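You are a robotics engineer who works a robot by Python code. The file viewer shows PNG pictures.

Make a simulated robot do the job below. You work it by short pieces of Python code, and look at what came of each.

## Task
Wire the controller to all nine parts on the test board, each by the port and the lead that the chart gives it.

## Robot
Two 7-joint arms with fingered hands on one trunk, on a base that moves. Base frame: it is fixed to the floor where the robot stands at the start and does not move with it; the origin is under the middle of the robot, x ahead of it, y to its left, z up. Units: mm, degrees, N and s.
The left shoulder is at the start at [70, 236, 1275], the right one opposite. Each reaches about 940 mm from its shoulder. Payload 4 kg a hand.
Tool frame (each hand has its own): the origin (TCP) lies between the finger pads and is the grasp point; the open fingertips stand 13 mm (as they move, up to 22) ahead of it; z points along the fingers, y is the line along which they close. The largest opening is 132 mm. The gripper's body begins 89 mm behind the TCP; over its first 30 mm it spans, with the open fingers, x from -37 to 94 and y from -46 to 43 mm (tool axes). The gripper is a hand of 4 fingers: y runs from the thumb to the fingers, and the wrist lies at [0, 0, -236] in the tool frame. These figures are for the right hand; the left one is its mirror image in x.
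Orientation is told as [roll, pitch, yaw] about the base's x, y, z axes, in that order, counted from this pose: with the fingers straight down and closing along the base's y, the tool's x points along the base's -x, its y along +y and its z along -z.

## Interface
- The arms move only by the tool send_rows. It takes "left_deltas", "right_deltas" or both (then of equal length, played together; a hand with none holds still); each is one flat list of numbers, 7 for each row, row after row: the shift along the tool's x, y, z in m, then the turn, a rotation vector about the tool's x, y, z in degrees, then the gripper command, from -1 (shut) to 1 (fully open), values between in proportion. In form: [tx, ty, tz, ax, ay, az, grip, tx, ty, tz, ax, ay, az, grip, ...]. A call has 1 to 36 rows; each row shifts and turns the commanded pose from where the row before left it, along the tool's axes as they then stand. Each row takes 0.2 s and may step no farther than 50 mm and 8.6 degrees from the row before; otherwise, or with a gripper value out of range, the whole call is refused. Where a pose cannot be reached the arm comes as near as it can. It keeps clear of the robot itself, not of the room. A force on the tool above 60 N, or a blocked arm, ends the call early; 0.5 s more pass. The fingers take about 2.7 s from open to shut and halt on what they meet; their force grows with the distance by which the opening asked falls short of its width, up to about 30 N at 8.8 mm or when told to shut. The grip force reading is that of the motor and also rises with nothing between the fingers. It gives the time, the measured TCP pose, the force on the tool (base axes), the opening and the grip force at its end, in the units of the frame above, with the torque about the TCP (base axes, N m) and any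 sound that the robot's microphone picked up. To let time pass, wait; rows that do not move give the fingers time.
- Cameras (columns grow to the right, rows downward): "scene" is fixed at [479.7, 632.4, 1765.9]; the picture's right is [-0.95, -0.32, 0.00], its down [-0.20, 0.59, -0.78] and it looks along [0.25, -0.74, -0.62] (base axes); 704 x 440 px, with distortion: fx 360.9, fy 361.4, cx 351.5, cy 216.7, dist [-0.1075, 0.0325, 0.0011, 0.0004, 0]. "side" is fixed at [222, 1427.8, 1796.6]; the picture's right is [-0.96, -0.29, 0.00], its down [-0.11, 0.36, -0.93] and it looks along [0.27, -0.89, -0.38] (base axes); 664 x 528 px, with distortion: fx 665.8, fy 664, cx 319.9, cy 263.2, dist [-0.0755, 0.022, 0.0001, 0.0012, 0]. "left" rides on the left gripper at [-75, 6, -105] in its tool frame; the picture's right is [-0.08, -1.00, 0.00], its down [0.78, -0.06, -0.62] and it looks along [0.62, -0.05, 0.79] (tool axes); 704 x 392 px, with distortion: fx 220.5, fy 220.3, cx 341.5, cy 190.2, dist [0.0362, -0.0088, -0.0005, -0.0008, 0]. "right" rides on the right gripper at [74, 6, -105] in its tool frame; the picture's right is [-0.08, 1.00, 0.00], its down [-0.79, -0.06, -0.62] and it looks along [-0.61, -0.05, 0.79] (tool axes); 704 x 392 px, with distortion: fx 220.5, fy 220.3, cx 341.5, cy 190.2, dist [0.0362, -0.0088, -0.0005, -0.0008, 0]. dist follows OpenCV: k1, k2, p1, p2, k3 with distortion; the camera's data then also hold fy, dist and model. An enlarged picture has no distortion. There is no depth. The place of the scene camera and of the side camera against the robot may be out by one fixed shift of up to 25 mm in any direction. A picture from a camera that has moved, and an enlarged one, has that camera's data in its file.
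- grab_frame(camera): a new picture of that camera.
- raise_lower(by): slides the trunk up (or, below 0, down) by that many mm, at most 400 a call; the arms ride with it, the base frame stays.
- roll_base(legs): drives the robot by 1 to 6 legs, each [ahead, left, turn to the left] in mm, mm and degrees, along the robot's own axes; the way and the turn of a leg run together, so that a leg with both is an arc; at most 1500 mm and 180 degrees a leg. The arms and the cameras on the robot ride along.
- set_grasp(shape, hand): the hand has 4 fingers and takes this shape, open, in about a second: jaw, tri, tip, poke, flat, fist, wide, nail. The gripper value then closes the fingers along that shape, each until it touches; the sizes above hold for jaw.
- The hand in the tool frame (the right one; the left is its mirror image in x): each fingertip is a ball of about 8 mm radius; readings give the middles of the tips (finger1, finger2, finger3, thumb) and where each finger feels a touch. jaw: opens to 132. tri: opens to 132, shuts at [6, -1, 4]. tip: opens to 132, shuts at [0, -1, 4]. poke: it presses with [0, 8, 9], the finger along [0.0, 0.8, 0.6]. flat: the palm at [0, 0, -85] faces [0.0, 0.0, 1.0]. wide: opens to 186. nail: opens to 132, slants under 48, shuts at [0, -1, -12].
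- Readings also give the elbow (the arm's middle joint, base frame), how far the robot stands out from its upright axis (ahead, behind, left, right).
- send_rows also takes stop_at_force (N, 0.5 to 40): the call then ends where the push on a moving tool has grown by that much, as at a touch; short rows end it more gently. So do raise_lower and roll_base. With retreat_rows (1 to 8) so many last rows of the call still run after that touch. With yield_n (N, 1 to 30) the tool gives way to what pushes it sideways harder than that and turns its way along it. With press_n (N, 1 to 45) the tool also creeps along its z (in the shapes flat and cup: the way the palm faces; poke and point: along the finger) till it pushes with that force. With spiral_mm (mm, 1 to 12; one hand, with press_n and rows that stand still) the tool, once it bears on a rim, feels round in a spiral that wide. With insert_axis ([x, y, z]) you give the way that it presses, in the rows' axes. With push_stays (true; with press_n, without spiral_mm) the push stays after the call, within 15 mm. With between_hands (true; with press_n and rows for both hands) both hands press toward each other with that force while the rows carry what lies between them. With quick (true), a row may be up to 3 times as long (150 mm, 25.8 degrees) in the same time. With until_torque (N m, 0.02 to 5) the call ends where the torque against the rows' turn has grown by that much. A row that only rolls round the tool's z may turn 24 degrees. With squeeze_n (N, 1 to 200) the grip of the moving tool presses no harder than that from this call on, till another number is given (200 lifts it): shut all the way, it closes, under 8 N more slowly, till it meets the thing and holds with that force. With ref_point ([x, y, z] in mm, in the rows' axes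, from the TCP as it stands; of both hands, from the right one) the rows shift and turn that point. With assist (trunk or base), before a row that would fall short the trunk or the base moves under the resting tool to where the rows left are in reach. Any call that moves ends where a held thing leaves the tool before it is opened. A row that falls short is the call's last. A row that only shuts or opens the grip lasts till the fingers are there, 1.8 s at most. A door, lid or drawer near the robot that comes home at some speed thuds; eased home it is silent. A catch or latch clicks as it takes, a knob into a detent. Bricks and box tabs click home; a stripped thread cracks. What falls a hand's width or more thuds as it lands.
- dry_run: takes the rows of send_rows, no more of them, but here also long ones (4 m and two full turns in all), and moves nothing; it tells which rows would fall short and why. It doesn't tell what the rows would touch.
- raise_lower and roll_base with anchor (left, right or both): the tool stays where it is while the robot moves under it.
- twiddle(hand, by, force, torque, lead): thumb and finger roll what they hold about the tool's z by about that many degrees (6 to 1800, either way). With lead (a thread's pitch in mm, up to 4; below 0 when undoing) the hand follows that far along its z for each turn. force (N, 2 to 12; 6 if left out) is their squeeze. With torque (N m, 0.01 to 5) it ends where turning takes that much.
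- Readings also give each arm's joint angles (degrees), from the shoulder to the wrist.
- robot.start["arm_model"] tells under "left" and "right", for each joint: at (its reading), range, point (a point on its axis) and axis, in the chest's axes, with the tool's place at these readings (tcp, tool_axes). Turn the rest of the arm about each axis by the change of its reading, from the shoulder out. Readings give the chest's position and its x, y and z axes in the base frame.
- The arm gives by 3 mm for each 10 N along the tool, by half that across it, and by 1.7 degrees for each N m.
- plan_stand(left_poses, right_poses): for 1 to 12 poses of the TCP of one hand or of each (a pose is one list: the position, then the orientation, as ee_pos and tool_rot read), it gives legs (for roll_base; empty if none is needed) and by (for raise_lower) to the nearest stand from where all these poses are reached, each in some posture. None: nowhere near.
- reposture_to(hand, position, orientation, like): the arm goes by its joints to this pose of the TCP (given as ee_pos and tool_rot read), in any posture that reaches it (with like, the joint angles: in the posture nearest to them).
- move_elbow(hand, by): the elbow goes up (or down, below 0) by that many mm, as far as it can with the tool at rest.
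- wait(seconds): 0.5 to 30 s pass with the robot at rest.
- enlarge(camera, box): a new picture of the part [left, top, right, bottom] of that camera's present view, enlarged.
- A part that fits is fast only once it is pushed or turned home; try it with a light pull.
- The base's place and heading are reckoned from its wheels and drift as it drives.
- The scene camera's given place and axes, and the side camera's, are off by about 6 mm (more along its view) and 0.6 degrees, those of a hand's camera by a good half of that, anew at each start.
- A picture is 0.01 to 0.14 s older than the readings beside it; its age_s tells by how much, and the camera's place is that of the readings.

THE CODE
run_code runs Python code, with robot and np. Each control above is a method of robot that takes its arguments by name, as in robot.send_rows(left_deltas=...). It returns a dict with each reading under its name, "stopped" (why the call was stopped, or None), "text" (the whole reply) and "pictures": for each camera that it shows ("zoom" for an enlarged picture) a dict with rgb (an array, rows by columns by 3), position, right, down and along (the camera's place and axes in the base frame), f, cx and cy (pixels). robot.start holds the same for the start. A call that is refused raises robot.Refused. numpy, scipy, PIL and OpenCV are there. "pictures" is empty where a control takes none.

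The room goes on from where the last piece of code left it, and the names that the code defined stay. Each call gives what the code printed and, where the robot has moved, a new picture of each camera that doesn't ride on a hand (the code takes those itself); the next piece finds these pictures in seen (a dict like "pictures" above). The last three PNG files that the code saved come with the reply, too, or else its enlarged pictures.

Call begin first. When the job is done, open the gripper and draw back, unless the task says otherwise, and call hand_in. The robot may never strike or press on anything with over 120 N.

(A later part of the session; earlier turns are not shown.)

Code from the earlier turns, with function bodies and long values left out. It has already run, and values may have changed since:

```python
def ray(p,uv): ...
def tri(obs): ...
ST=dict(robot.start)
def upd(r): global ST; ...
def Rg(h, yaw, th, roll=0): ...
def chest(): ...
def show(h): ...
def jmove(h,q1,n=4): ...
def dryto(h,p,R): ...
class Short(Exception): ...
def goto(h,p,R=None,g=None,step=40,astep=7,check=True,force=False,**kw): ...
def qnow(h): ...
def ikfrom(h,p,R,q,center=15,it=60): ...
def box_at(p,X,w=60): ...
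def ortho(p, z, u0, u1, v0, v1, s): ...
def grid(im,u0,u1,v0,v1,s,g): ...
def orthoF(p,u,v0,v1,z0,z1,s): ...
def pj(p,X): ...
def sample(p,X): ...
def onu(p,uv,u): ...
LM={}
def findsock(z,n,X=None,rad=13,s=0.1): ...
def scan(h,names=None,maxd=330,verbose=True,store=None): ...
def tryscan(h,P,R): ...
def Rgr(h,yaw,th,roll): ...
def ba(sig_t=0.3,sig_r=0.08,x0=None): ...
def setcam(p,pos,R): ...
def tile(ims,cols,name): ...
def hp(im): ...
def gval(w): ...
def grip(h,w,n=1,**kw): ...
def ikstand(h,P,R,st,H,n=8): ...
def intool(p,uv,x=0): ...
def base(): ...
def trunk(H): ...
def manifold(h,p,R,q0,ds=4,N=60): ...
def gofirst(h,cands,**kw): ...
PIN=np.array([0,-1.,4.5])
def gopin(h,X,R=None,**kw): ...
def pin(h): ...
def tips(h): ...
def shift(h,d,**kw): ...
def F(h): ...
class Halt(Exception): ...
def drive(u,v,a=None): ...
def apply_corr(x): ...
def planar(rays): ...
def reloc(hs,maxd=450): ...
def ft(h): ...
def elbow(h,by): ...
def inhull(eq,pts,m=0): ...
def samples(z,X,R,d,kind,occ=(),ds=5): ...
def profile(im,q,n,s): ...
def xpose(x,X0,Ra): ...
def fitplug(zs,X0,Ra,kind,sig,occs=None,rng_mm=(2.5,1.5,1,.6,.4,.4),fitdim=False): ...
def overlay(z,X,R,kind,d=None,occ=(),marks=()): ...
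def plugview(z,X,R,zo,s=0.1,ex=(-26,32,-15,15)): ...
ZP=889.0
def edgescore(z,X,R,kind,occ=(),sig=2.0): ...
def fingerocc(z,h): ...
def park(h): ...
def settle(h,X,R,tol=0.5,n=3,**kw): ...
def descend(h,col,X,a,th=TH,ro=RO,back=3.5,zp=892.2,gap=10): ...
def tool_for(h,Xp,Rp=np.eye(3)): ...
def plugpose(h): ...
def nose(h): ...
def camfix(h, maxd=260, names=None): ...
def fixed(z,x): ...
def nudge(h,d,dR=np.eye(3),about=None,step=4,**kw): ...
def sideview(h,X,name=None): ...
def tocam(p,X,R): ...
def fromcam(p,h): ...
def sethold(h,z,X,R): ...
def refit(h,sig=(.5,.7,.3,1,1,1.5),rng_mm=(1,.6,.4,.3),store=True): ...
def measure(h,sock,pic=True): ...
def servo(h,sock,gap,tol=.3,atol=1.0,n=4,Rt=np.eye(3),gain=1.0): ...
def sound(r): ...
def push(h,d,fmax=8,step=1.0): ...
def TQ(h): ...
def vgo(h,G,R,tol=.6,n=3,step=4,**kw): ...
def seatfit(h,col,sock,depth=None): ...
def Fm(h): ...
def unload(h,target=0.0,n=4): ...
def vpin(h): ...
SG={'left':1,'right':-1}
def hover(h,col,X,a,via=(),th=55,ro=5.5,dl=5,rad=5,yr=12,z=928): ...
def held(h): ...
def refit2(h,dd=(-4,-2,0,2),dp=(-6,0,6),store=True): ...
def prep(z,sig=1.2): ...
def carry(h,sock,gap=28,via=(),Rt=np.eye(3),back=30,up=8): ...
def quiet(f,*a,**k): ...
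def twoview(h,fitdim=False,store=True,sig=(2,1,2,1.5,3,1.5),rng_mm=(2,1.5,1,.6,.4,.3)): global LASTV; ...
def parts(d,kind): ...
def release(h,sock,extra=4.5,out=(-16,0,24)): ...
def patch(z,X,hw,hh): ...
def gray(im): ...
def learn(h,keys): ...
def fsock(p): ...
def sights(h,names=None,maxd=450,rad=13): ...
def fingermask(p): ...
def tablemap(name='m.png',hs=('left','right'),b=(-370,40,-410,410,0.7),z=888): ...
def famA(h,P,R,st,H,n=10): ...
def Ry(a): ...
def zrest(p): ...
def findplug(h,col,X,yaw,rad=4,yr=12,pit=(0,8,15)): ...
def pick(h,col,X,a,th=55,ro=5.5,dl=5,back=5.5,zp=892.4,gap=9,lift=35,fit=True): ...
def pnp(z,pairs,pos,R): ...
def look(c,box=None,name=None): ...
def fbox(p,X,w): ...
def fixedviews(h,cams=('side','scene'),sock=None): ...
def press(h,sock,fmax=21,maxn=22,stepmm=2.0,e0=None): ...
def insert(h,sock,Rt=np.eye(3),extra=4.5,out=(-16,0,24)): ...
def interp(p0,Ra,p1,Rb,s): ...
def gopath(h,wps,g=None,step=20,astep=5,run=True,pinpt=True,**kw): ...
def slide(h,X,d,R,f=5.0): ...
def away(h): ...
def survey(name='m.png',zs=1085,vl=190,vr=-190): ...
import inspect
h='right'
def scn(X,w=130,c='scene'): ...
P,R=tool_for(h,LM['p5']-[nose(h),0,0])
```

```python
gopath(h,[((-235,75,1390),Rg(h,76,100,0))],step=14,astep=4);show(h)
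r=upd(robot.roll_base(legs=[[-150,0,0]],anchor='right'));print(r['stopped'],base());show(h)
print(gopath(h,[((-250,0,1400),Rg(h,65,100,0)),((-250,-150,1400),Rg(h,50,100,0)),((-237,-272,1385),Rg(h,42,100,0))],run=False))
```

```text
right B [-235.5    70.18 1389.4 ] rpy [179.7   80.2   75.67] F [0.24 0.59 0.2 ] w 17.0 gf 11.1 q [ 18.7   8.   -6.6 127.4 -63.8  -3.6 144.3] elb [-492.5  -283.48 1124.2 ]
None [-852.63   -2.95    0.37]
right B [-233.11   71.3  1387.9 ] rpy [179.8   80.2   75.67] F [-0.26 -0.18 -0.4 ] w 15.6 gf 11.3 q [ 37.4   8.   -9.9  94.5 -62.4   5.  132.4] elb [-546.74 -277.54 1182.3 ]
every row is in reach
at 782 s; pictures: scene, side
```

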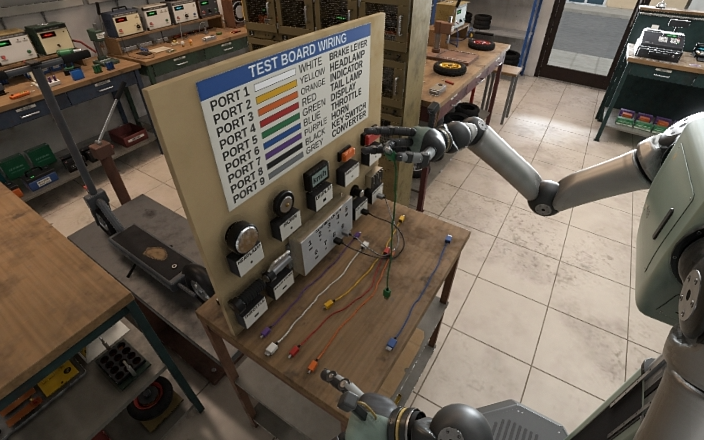

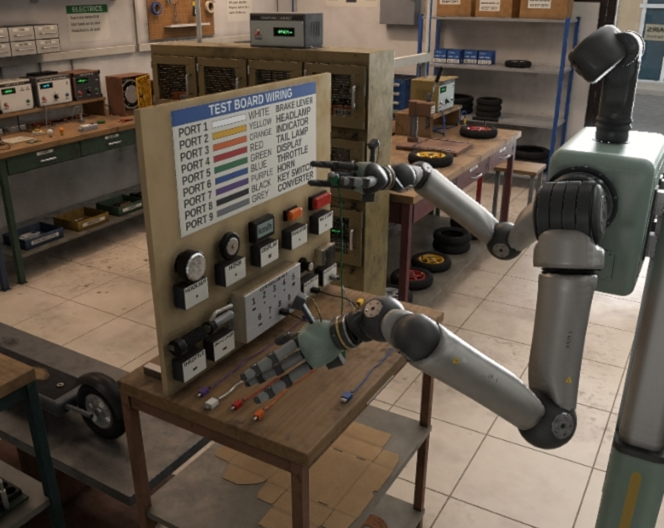

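```python
gopath(h,[((-250,0,1400),Rg(h,65,100,0)),((-250,-150,1400),Rg(h,50,100,0)),((-237,-272,1385),Rg(h,42,100,0))],step=14,astep=4);upd(robot.wait(seconds=3))
show(h)
ims=[scn((-230,-270,950),60),scn((-230,-270,950),70,'side')]
tile(ims,1,'a.png')
```

```text
right B [-241.52 -275.76 1386.  ] rpy [179.5   79.9   41.57] F [ 0.16  0.15 -0.2 ] w 17.1 gf 11.2 q [ 13.9  27.6  27.  113.  -60.5   6.9 141.4] elb [-681.49 -409.06 1155.7 ]
at 792 s; pictures: scene, side, a.png
```

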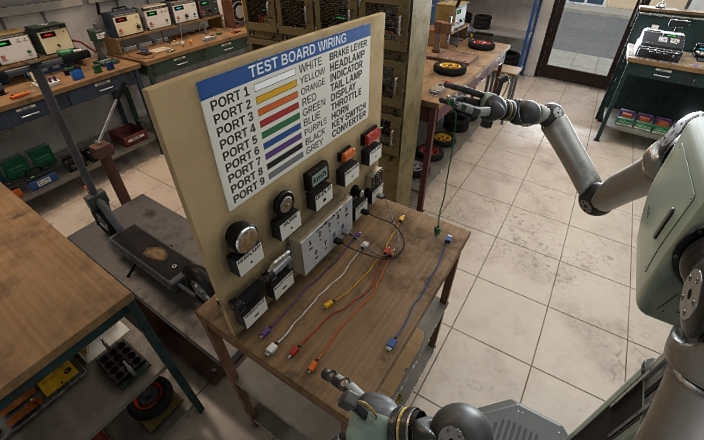

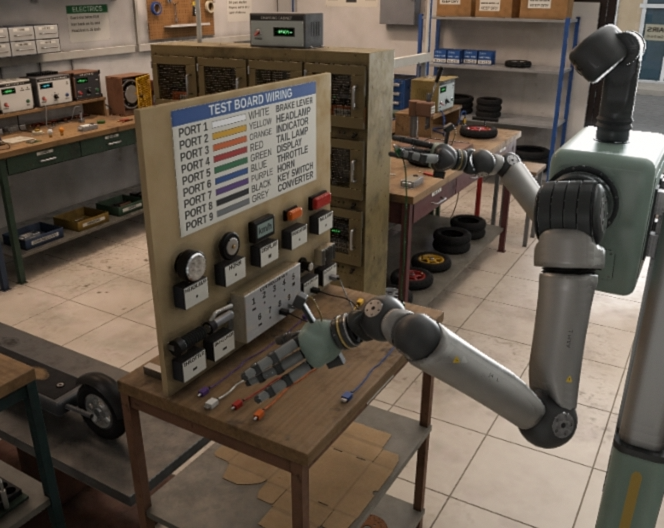

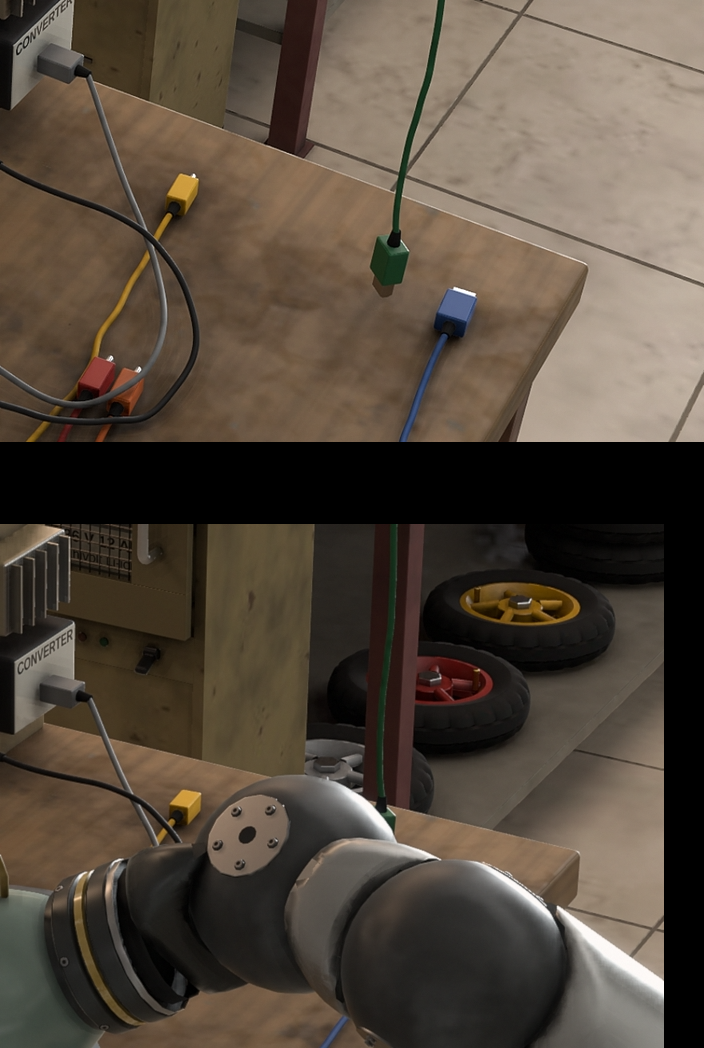

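```python
gopath(h,[((-237,-272,1365),Rg(h,42,100,0)),((-215,-250,1345),Rg(h,42,100,0)),((-190,-225,1315),Rg(h,42,98,0)),((-170,-180,1280),Rg(h,40,95,0))],step=7,astep=4);upd(robot.wait(seconds=1))
show(h)
ims=[scn((-230,-270,920),60),scn((-230,-270,950),70,'side')]
tile(ims,1,'a.png')
```

```text
right B [-173.07 -182.96 1278.2 ] rpy [178.1   84.9   38.17] F [ 0.62 -1.07  0.6 ] w 17.1 gf 11.1 q [ 15.   18.   10.8 103.3 -51.   -3.  123.4] elb [-666.5  -349.06 1130.4 ]
at 798 s; pictures: scene, side, a.png
```

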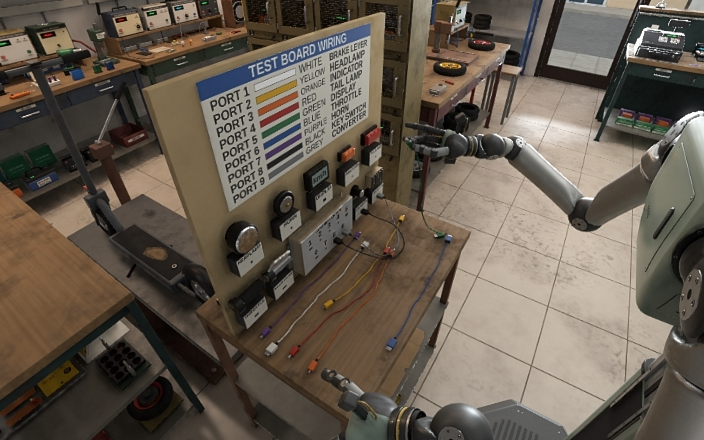

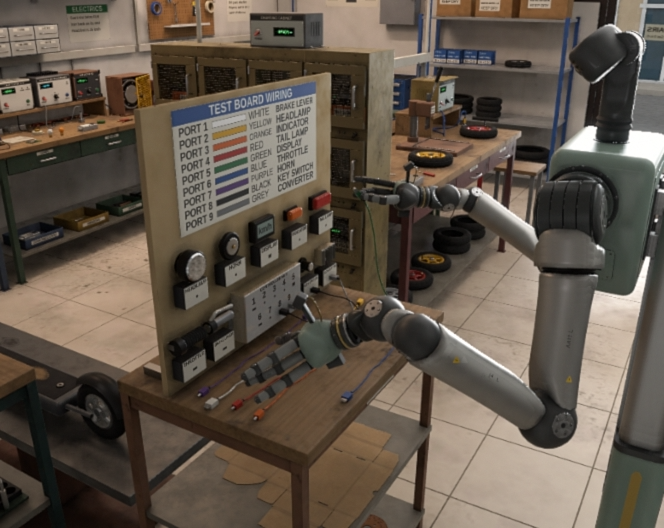

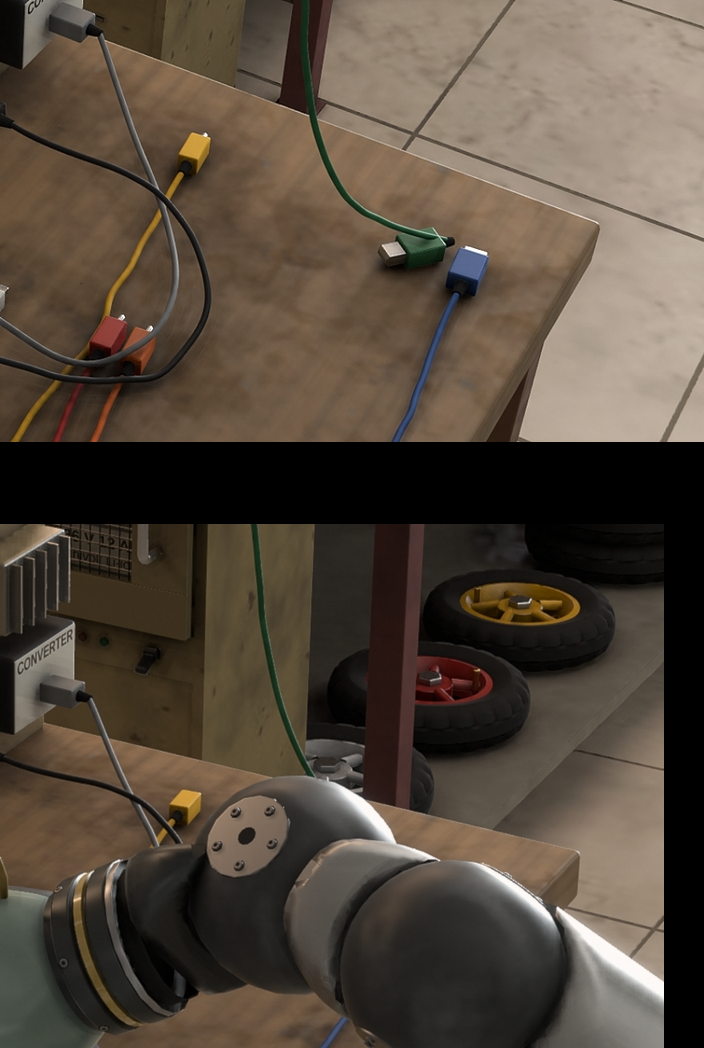

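```python
gopath(h,[((-215,-250,1345),Rg(h,42,100,0)),((-225,-275,1392),Rg(h,42,100,0))],step=9,astep=4);upd(robot.wait(seconds=1.5))
ims=[scn((-230,-270,920),60)]
gopath(h,[((-250,-305,1385),Rg(h,42,100,0))],step=7,astep=4);upd(robot.wait(seconds=3))
ims+=[scn((-230,-270,920),60)]
tile(ims,1,'a.png')
```

```text
at 810 s; pictures: scene, side, a.png
```

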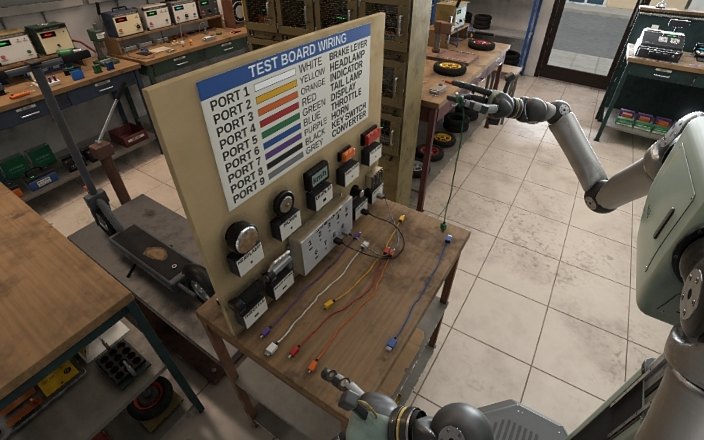

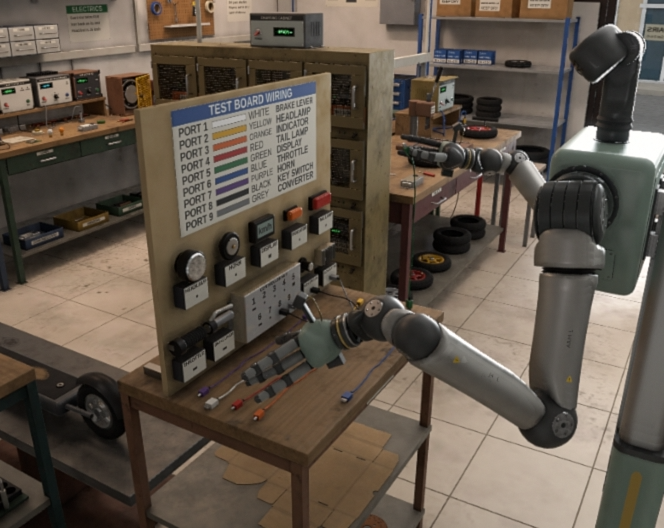

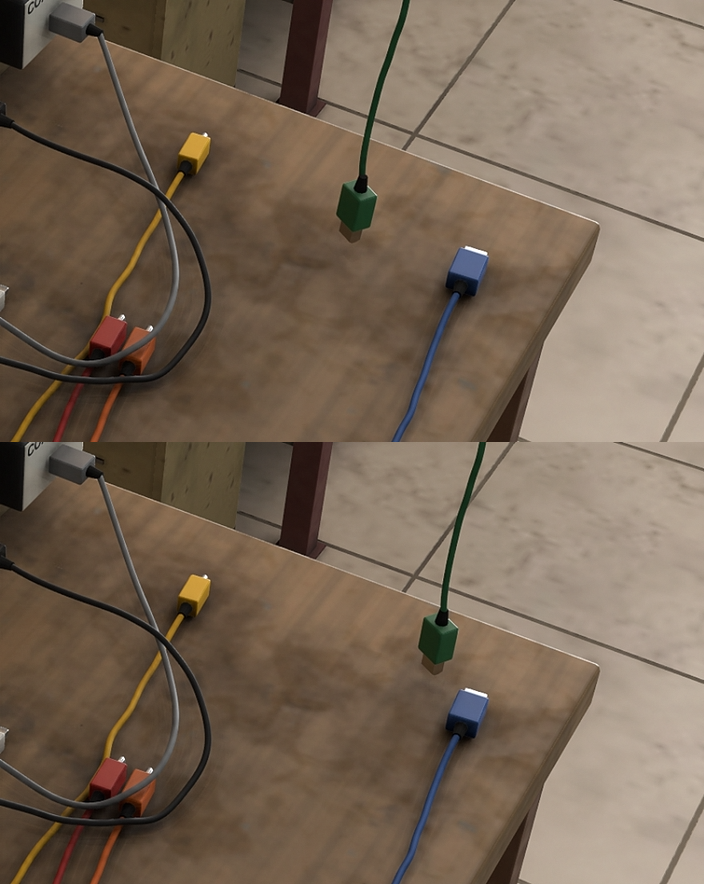

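```python
ps=[]
for c in ('scene','side'):
    p=look(c);ps.append(look(c,fbox(p,(-260,-320,930),56)))
tile([p['rgb'] for p in ps],1,'a.png');print([p['rgb'].shape for p in ps])
```

```text
[(442, 704, 3), (524, 664, 3)]
at 810 s; pictures: a.png
```

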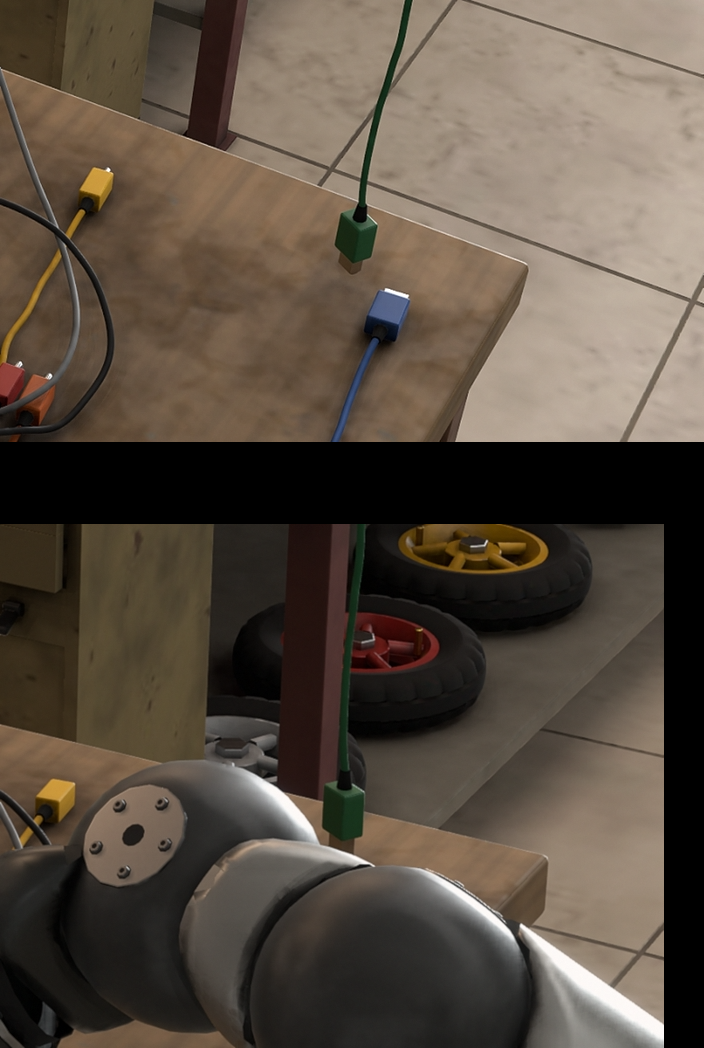

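```python
print(tri([(ps[0],(356,236)),(ps[1],(344,812-524))]),pin(h))
```

```text
(array([-264.57, -326.95,  913.19]), [0.1, 0.1]) [-250.97 -306.31 1385.39]
at 810 s; pictures: none, as the robot has not moved
```

```python
gopath(h,[((-232,-283,1372),Rg(h,42,100,0)),((-205,-252,1350),Rg(h,42,100,0)),((-180,-195,1300),Rg(h,40,95,0))],step=7,astep=4);upd(robot.wait(seconds=1))
ims=[scn((-230,-270,920),60)]
tile(ims,1,'a.png')
```

```text
at 817 s; pictures: scene, side, a.png
```

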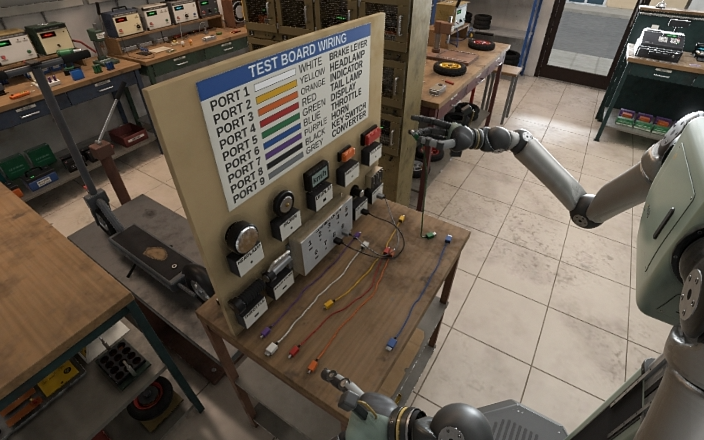

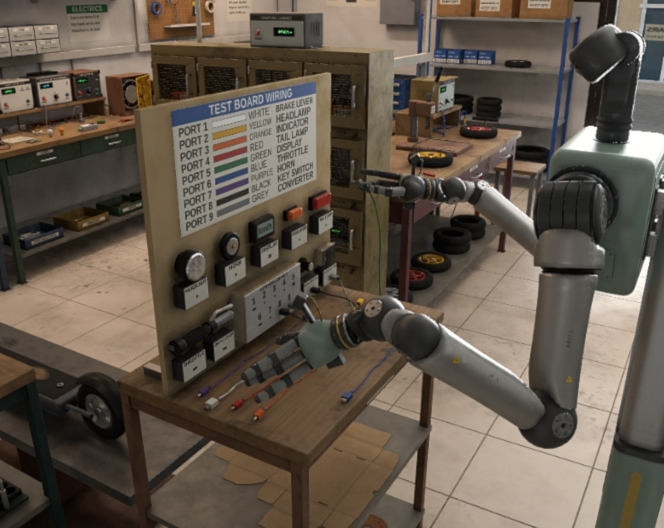

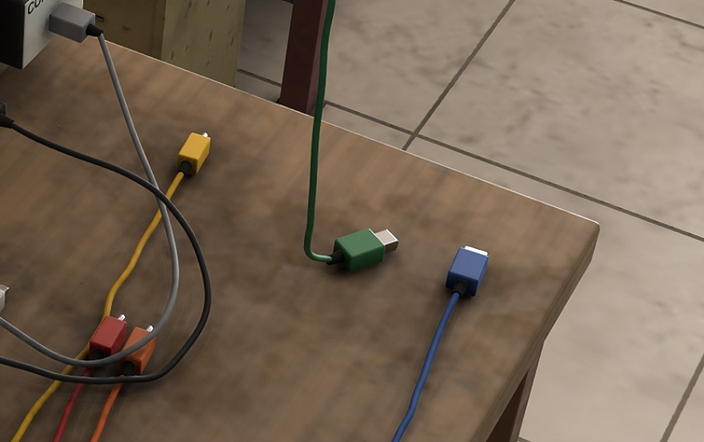

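```python
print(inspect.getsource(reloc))
gopath(h,[((-200,-110,1200),Rg(h,25,80,0)),((-170,-80,1080),Rg(h,5,58,0))],step=14,astep=4)
r=upd(robot.roll_base(legs=[[90,0,0]],anchor='right'));print(r['stopped'],base())
r=upd(robot.raise_lower(by=-70,anchor='right'));print(r['stopped']);upd(robot.wait(seconds=.5));show(h);show('left')
reloc(['right']);print(base())
im=refit(h);held(h)
tile([im,scn((-150,-170,940),100)],1,'a.png')
```

```text
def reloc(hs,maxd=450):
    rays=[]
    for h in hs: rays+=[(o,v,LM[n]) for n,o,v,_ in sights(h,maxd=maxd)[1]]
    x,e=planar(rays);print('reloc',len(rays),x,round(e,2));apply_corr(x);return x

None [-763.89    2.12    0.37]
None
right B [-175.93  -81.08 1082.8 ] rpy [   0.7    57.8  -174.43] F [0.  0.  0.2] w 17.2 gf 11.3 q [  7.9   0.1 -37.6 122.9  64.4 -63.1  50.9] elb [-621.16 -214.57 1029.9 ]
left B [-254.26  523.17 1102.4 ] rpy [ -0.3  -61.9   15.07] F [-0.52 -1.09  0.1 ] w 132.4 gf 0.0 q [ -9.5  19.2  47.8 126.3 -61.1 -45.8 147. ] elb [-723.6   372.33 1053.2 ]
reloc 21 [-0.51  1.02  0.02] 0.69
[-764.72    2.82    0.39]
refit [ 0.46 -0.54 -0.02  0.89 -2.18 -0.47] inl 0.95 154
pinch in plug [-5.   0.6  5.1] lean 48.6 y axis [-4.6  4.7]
at 826 s; pictures: scene, side, a.png
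```

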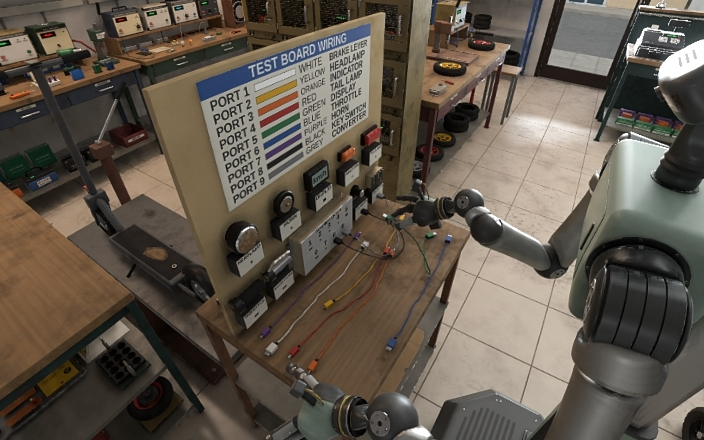

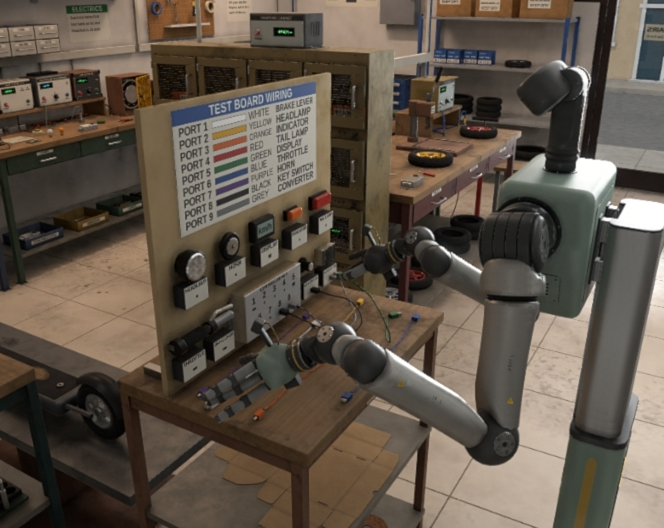

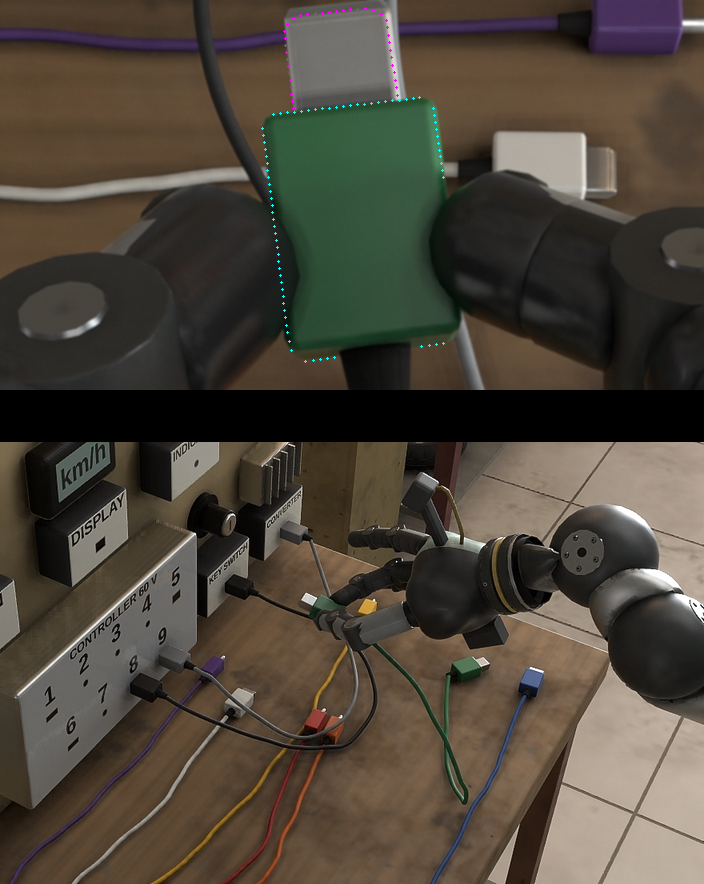

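```python
carry(h,'p5',35)
refit(h,sig=(1,1,1,2,3,2),rng_mm=(1.5,1,.6,.4,.3));im=refit(h);held(h)
tile([im]+fixedviews(h,sock='p5'),2,'a.png')
```

```text
right B [ -69.    -93.65 1018.8 ] rpy [   7.     48.4  -179.31] F [-0.6  -0.07 -0.2 ] w 17.2 gf 10.9 q [ 22.1  -8.5 -29.1  91.8  60.7 -60.6  57.1] elb [-538.42 -166.49 1065.8 ]
refit [-0.46 -0.1   1.69 -0.94 -4.76 -0.51] inl 0.95 158
refit [-0.01 -0.02  0.04 -0.16 -0.12  0.03] inl 0.98 162
pinch in plug [-4.3  0.6  3.8] lean 43.5 y axis [-3.6  3.8]
at 829 s; pictures: scene, side, a.png
```

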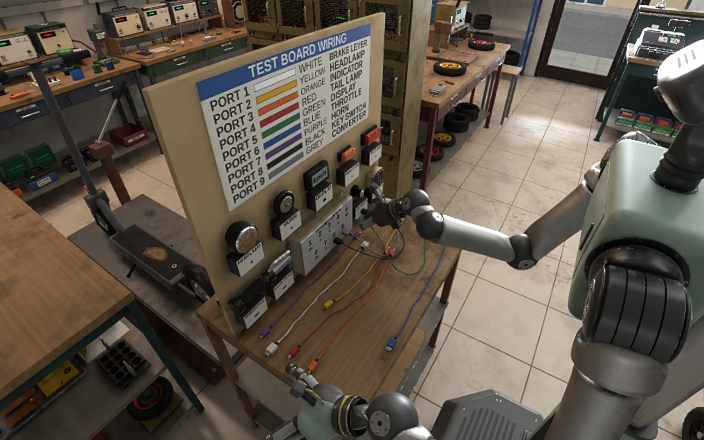

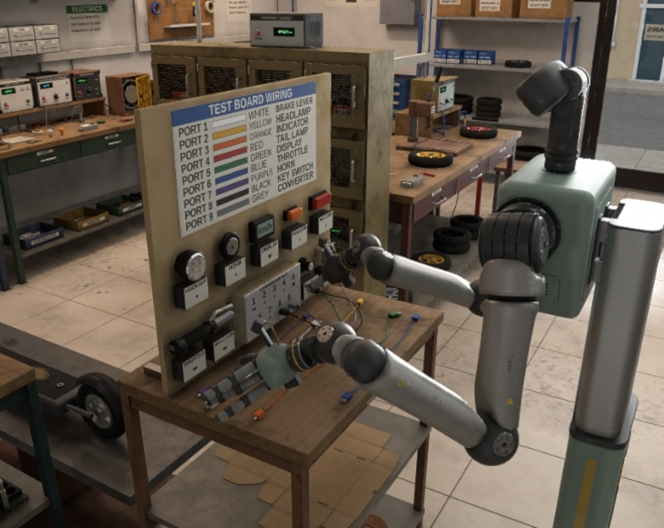

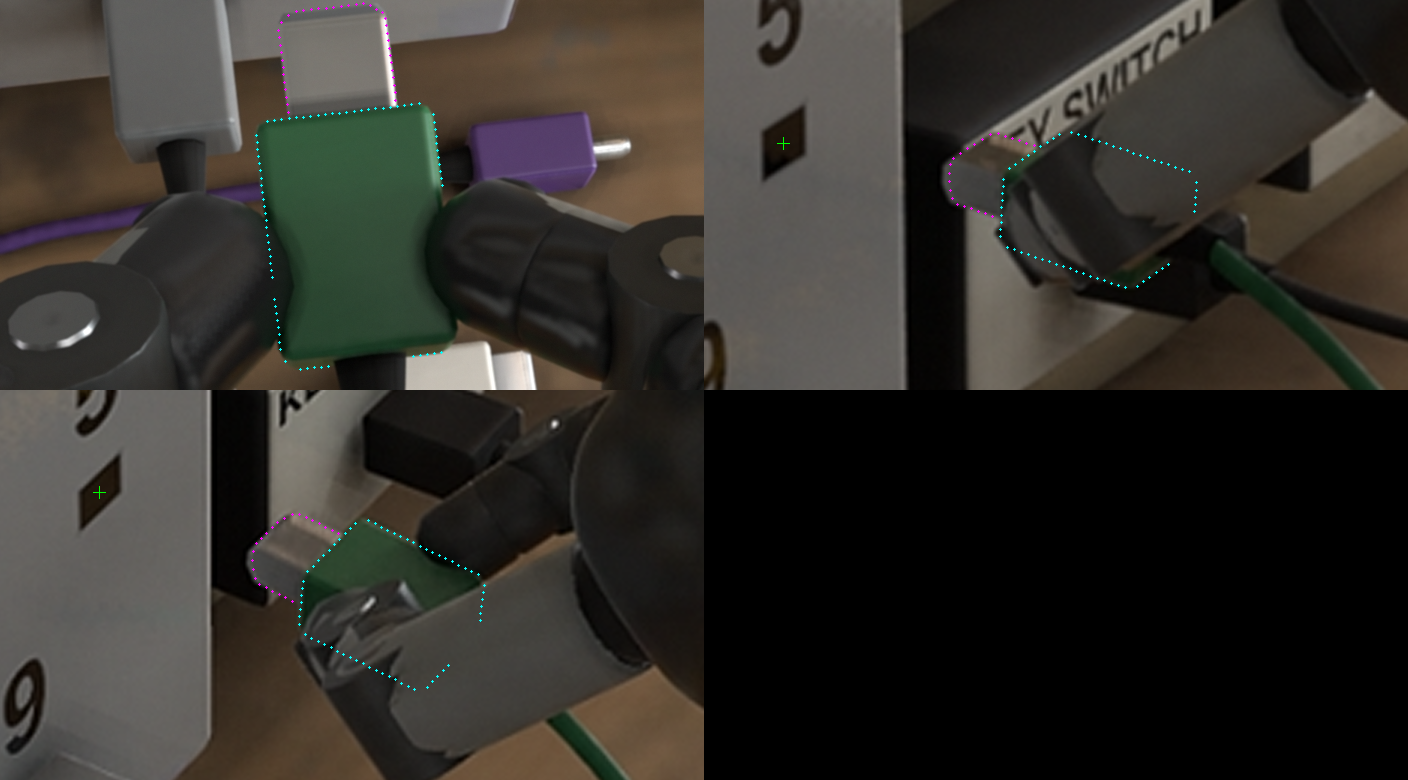

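```python
insert(h,'p5')
```

```text
tip [-35.09   0.49   4.47] rpy [-1.3 -4.7 -0.5] F [-0.6 -0.1 -0.2] fix [-0.1  0.7  0.5] 15
 tip [-12.06   0.29   0.15] rpy [ 0.2 -0.1  0.1] F [0.  0.  0.4] fix [ 0.9 -0.1  0.2] 14
 tip [-12.06   0.29   0.15] rpy [ 0.2 -0.1  0.1] F [0.  0.  0.4] fix [ 0.9 -0.1  0.2] 14
 tip [-5.28 -0.15 -0.25] rpy [ 0.2 -0.2  0.1] F [ 0.8 -0.4  0.9] fix [-0.5 -0.3  1.1] 11
 tip [-3.18 -0.23  0.7 ] rpy [ 0.2 -0.2  0.1] F [-0.3  0.3  0.1] fix [0.9 0.2 0.6] 12
 tip [-2.77  0.34 -0.42] rpy [ 0.2 -0.1  0.1] F [-0.2  0.4  1. ] fix [-1.2  0.5 -0.6] 12
 0 d -1.0/13 v -0.4 z -0.6 F [ 0.8  0.3 -0.1] Tz 0.06  
 1 d 1.2/13 v -0.4 z 0.2 F [-0.   0.8  0.2] Tz -0.02  
 2 d 2.6/13 v 0.0 z 0.2 F [-1.3  0.1  1.1] Tz 0.01  
 3 d 4.5/13 v 0.5 z 0.4 F [-2.6 -0.5 -0.2] Tz 0.0  
 4 d 6.6/13 v 0.1 z -0.7 F [-3.2  0.8  1. ] Tz 0.01  
 5 d 7.7/13 v 0.1 z 0.0 F [-4.5  0.1  1.3] Tz 0.01  
 6 d 8.9/13 v 0.1 z 0.1 F [-7.9  0.3  2.1] Tz 0.03  
 7 d 9.8/13 v 0.3 z -0.4 F [-11.    0.    2.2] Tz 0.05  
 8 d 10.4/13 v 0.1 z -0.5 F [-11.9   0.5   1.5] Tz 0.04  
 9 d 14.1/13 v 0.0 z -0.4 F [-9.3  1.6  1.6] Tz 0.02 ['heard: snap'] 
 pull [ 3.7  1.7 -0.3] depth 12.9
 open (21.7, 0.1) [0.  0.6 0.3]
 gap green p5 0.3
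SNAP True
at 859 s; pictures: scene, side, a.png
```

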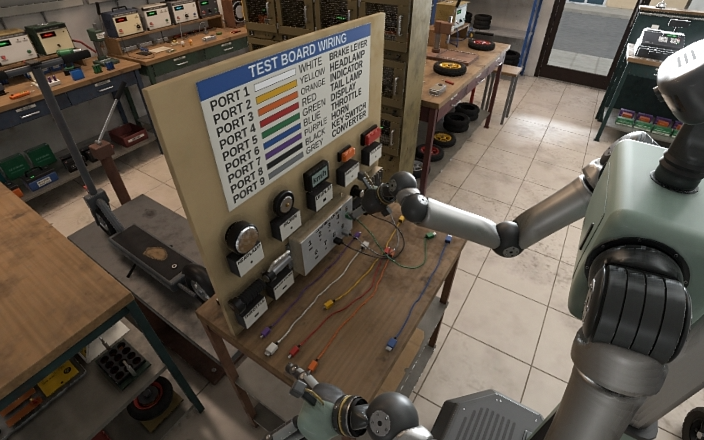

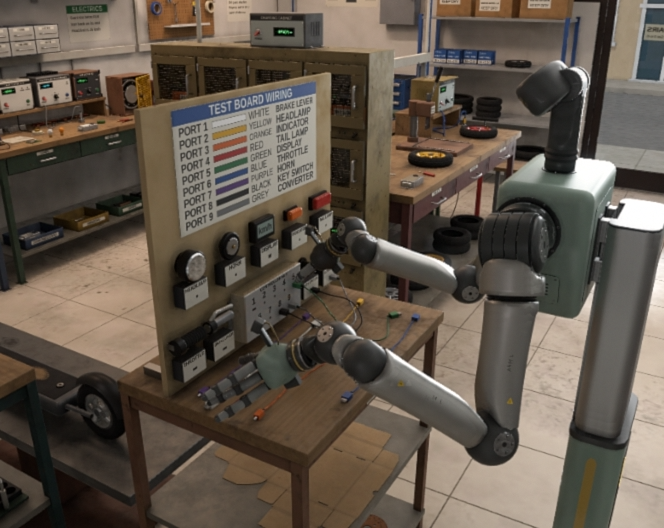

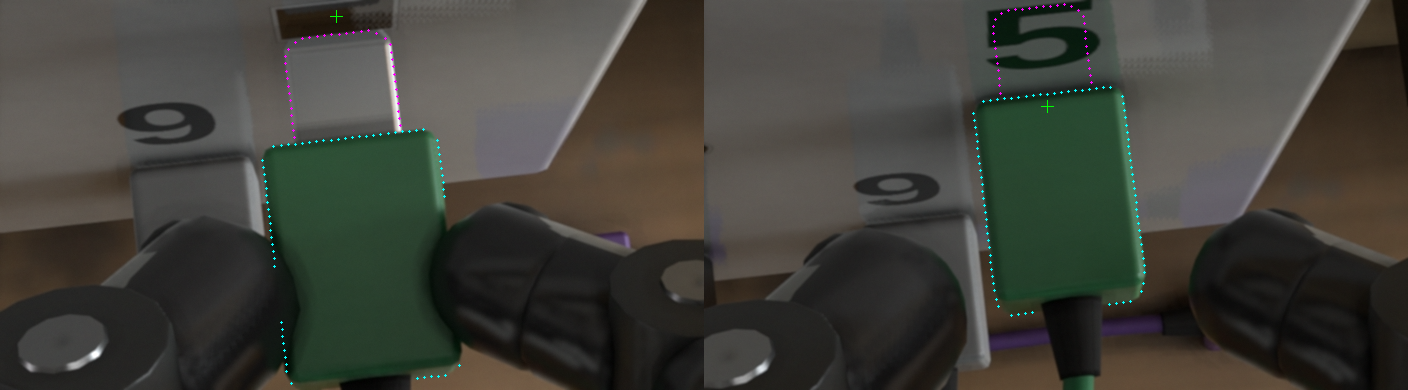

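```python
away(h)
survey('m.png',vl=230,vr=-150)
for nm,X in (('purple',(-13,333)),('white',(-62,363)),('red',(-116,335))):
  for vb in (0,-150,-300):
    out=[]
    for a in (45,60,75,88):
        R=Rg('left',a,55,5.5);P=np.array([*X,892])-R@PIN
        r=famA('left',P,R,(-700,vb,0),1330,n=8);out.append((a,r[0][0] if r else None))
    print(nm,vb,out)
```

```text
purple 0 [(45, 33), (60, 23), (75, 23), (88, 7)]
purple -150 [(45, 42), (60, 38), (75, 32), (88, 22)]
purple -300 [(45, 34), (60, 47), (75, 29), (88, None)]
white 0 [(45, 29), (60, 16), (75, 9), (88, 8)]
white -150 [(45, 46), (60, 33), (75, 26), (88, 18)]
white -300 [(45, 52), (60, 43), (75, 41), (88, 28)]
red 0 [(45, 18), (60, 9), (75, None), (88, None)]
red -150 [(45, 41), (60, 25), (75, 14), (88, 7)]
red -300 [(45, 52), (60, 44), (75, 16), (88, 28)]
at 868 s; pictures: scene, side, m.png
```

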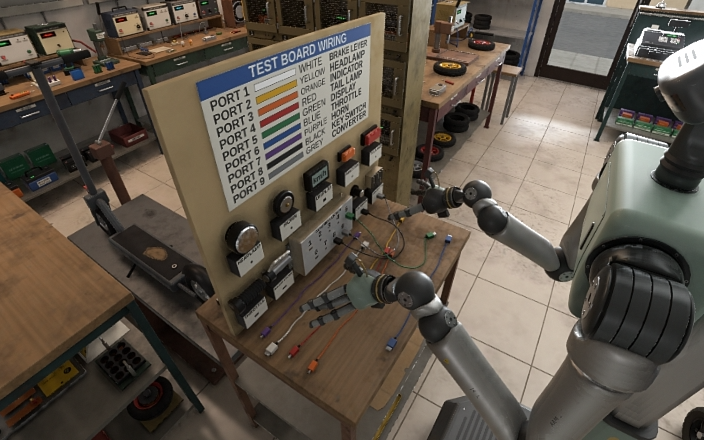

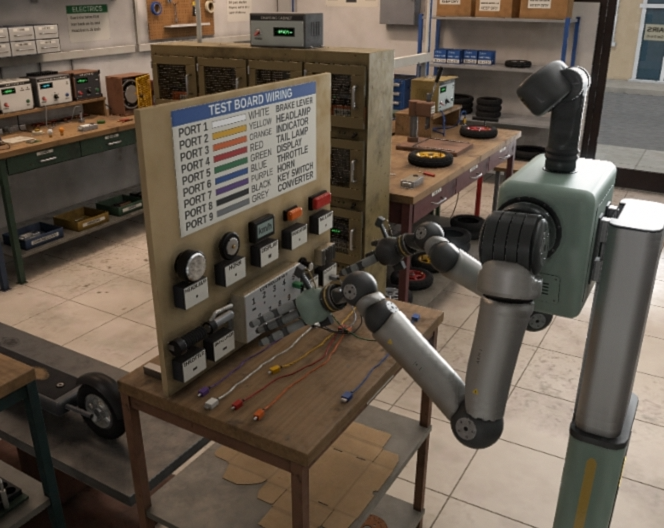

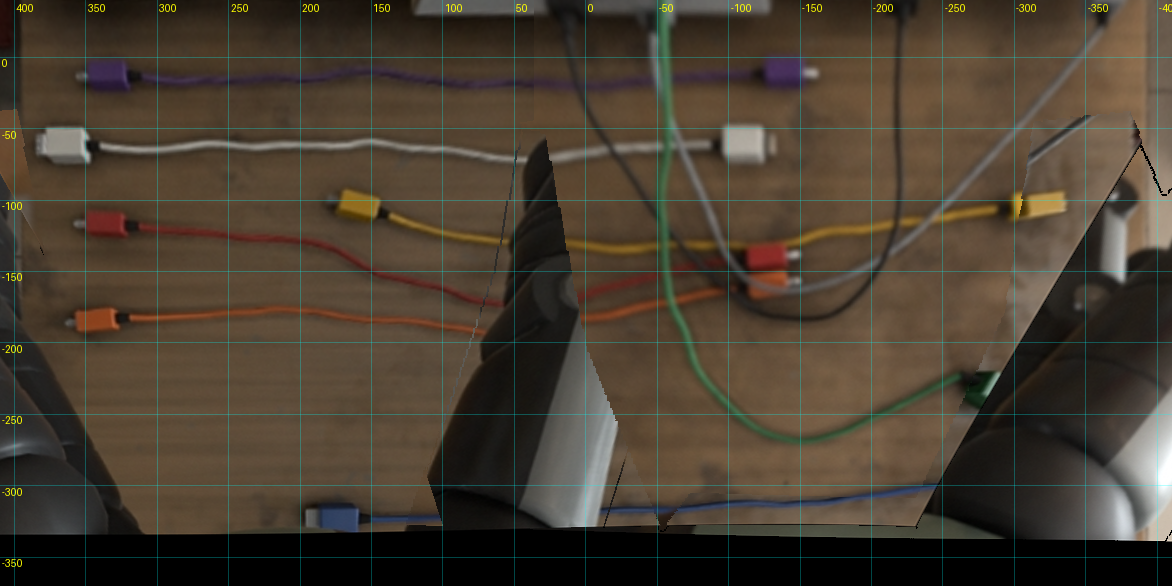

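```python
ps=[look('scene'),look('side')]
def vert(uvs):
    A=[];b=[]
    for p,uv in zip(ps,uvs):
        o,v=ray(p,uv);n=np.array([-v[1],v[0]]);A.append(n);b.append(n@o[:2])
    return np.linalg.solve(A,b)
print(vert([(421,100),(392,150)]),vert([(402,100),(362,150)]))
print({k:v for k,v in ST.items() if 'stand' in k or 'out' in k or 'extent' in k})
```

```text
[  354.51 -1512.28] [  269.54 -1032.87]
{'stands out': [609.0, 288.0, 378.0, 302.0], "right joints allow a turn about the tool's z of": [20.0, -360.0], "left joints allow a turn about the tool's z of": [360.0, -50.0], 'left hand out of reach, approached as far as the arm can': 'row 3 (row 3: joint 4 at its end (1 is at the shoulder); short by 17.0 mm and 2.0 degrees)', 'right hand out of reach, approached as far as the arm can': 'row 1'}
at 868 s; pictures: none, as the robot has not moved
```

```python
grip('right',38,1);grip('left',38,1)
gopath('right',[((-280,-330,1120),Rg('right',-10,65))],step=35,astep=7)
gopath('left',[((-230,420,1110),Rg('left',20,62))],step=35,astep=7)
drive(-725,-250,0);trunk(1340)
upd(robot.wait(seconds=.5));show('left');show('right')
reloc(['left'])
h='left'
X,a,im=hover(h,'red',(-116,335),90,via=[((-160,280,1000),Rg(h,60,58,5))],dl=5)
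print(SG);show(h)
tile([im,scn((-116,335,900),80)],1,'a.png')
```

```text
Traceback (most recent call last):
  File "code139", line 2, in <module>
    gopath('right',[((-280,-330,1120),Rg('right',-10,65))],step=35,astep=7)
    ~~~~~~^^^^^^^^^^^^^^^^^^^^^^^^^^^^^^^^^^^^^^^^^^^^^^^^^^^^^^^^^^^^^^^^^
  File "code106", line 21, in gopath
    if 'another posture' not in t or tr==5: raise Short(t)
                                            ^^^^^^^^^^^^^^
Short: right hand would fall short: row 5, 6 (row 5: joint 4 at its end (1 is at the shoulder); short by 31.0 mm and 2.0 degrees; the last pose is in reach with the trunk moved by 50.0 mm; with assist the robot looks for a place from which the rows are in reach)
at 873 s; pictures: scene, side
```

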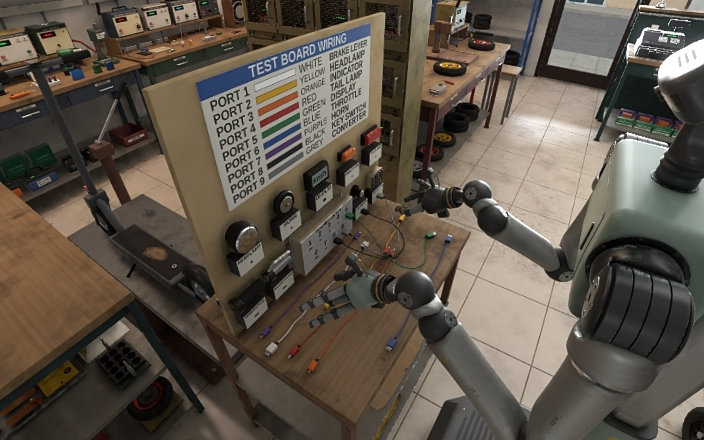

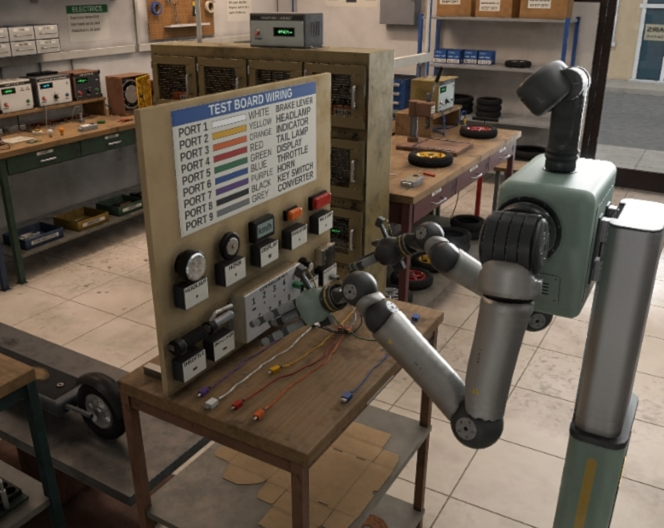

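```python
gopath('right',[((-220,-480,1090),Rg('right',-15,62))],step=35,astep=7)
gopath('left',[((-220,430,1090),Rg('left',20,62))],step=35,astep=7)
drive(-725,-250,0);trunk(1340)
upd(robot.wait(seconds=.5));show('left');show('right')
reloc(['left'])
h='left'
X,a,im=hover(h,'red',(-116,335),90,via=[((-160,280,1000),Rg(h,60,58,5))],dl=5)
print(SG);show(h)
tile([im,scn((-116,335,900),80)],1,'a.png')
```

```text
base [-720.51 -246.07   -0.31]
left B [-179.54  174.71 1062.9 ] rpy [ -0.   -61.8   19.19] F [-0.35  0.84  0.1 ] w 38.9 gf 0.1 q [-11.5  10.9  22.6 132.8 -16.8 -62.2 117.2] elb [-691.92   62.44 1002.1 ]
right B [-188.63 -732.27 1060.3 ] rpy [  0.5   62.   165.39] F [0.3 0.4 0.4] w 39.4 gf 0.0 q [  0.9   3.4  46.9 126.3 -58.8 -55.8 128.9] elb [-629.18 -528.91  996.1 ]
reloc 20 [-1.98  0.68  0.26] 0.19
red at [-118.79  336.84  886.64] yaw 87.6 pitch 3.0 inl 0.93
{'left': 1, 'right': -1}
left B [-116.35  332.1   930.3 ] rpy [  9.2  -54.6   87.15] F [ 0.13  0.25 -0.5 ] w 38.9 gf 0.0 q [55.9  1.2 31.5 29.5 79.  -8.7 87.4] elb [-347.36    7.54 1166.7 ]
at 886 s; pictures: scene, side, a.png
```

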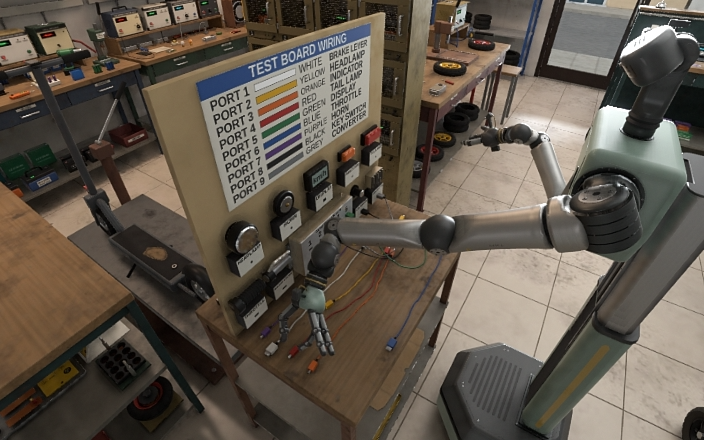

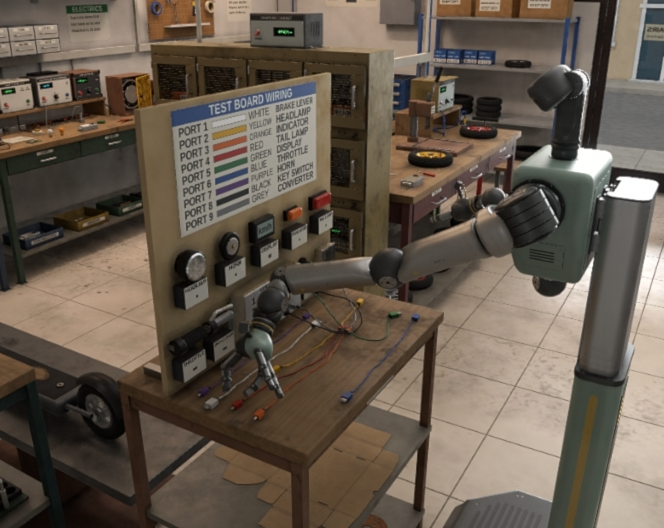

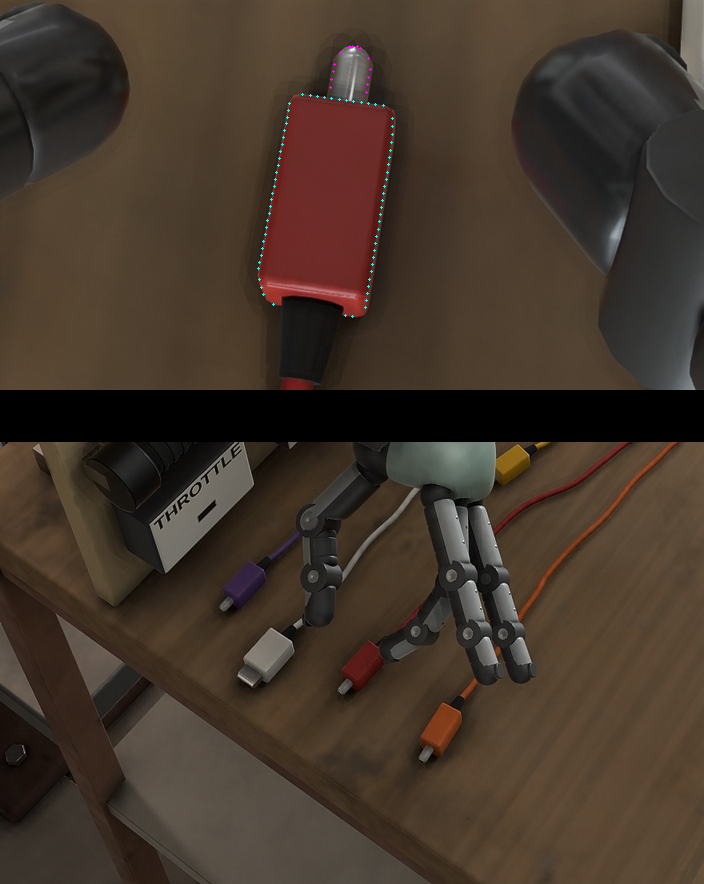

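```python
print(ZP,zrest(0),zrest(3))
elbow(h,50)
ims=pick(h,'red',X,a)
tile(ims,1,'a.png')
```

```text
889.0 888.9 889.5342760515947
elbow left [-325.64  -60.6  1220.9 ] [ 69.4 -12.2  91.3  53.8  42.4  33.7  45.9] 
pin err [0.44 0.7  1.74] tips z [930.59 895.51 892.27 893.31] F [-0.48  0.9   0.1 ]
red at [-117.7   336.27  886.78] yaw 87.9 pitch 3.0 inl 0.98
(11.8, 25.1) [None, [0.0, 6.0, 4.4], None, [0.2, -7.5, 3.4]]
refit [-0.68 -0.71  1.08 -0.14 -0.7   0.78] inl 0.98 96
refit [-0.02 -0.    0.04  0.01 -0.1   0.05] inl 1.0 95
pinch in plug [-3.2  0.6  5.1] lean 57.2 y axis [-3.7  4.8]
at 896 s; pictures: scene, side, a.png
```

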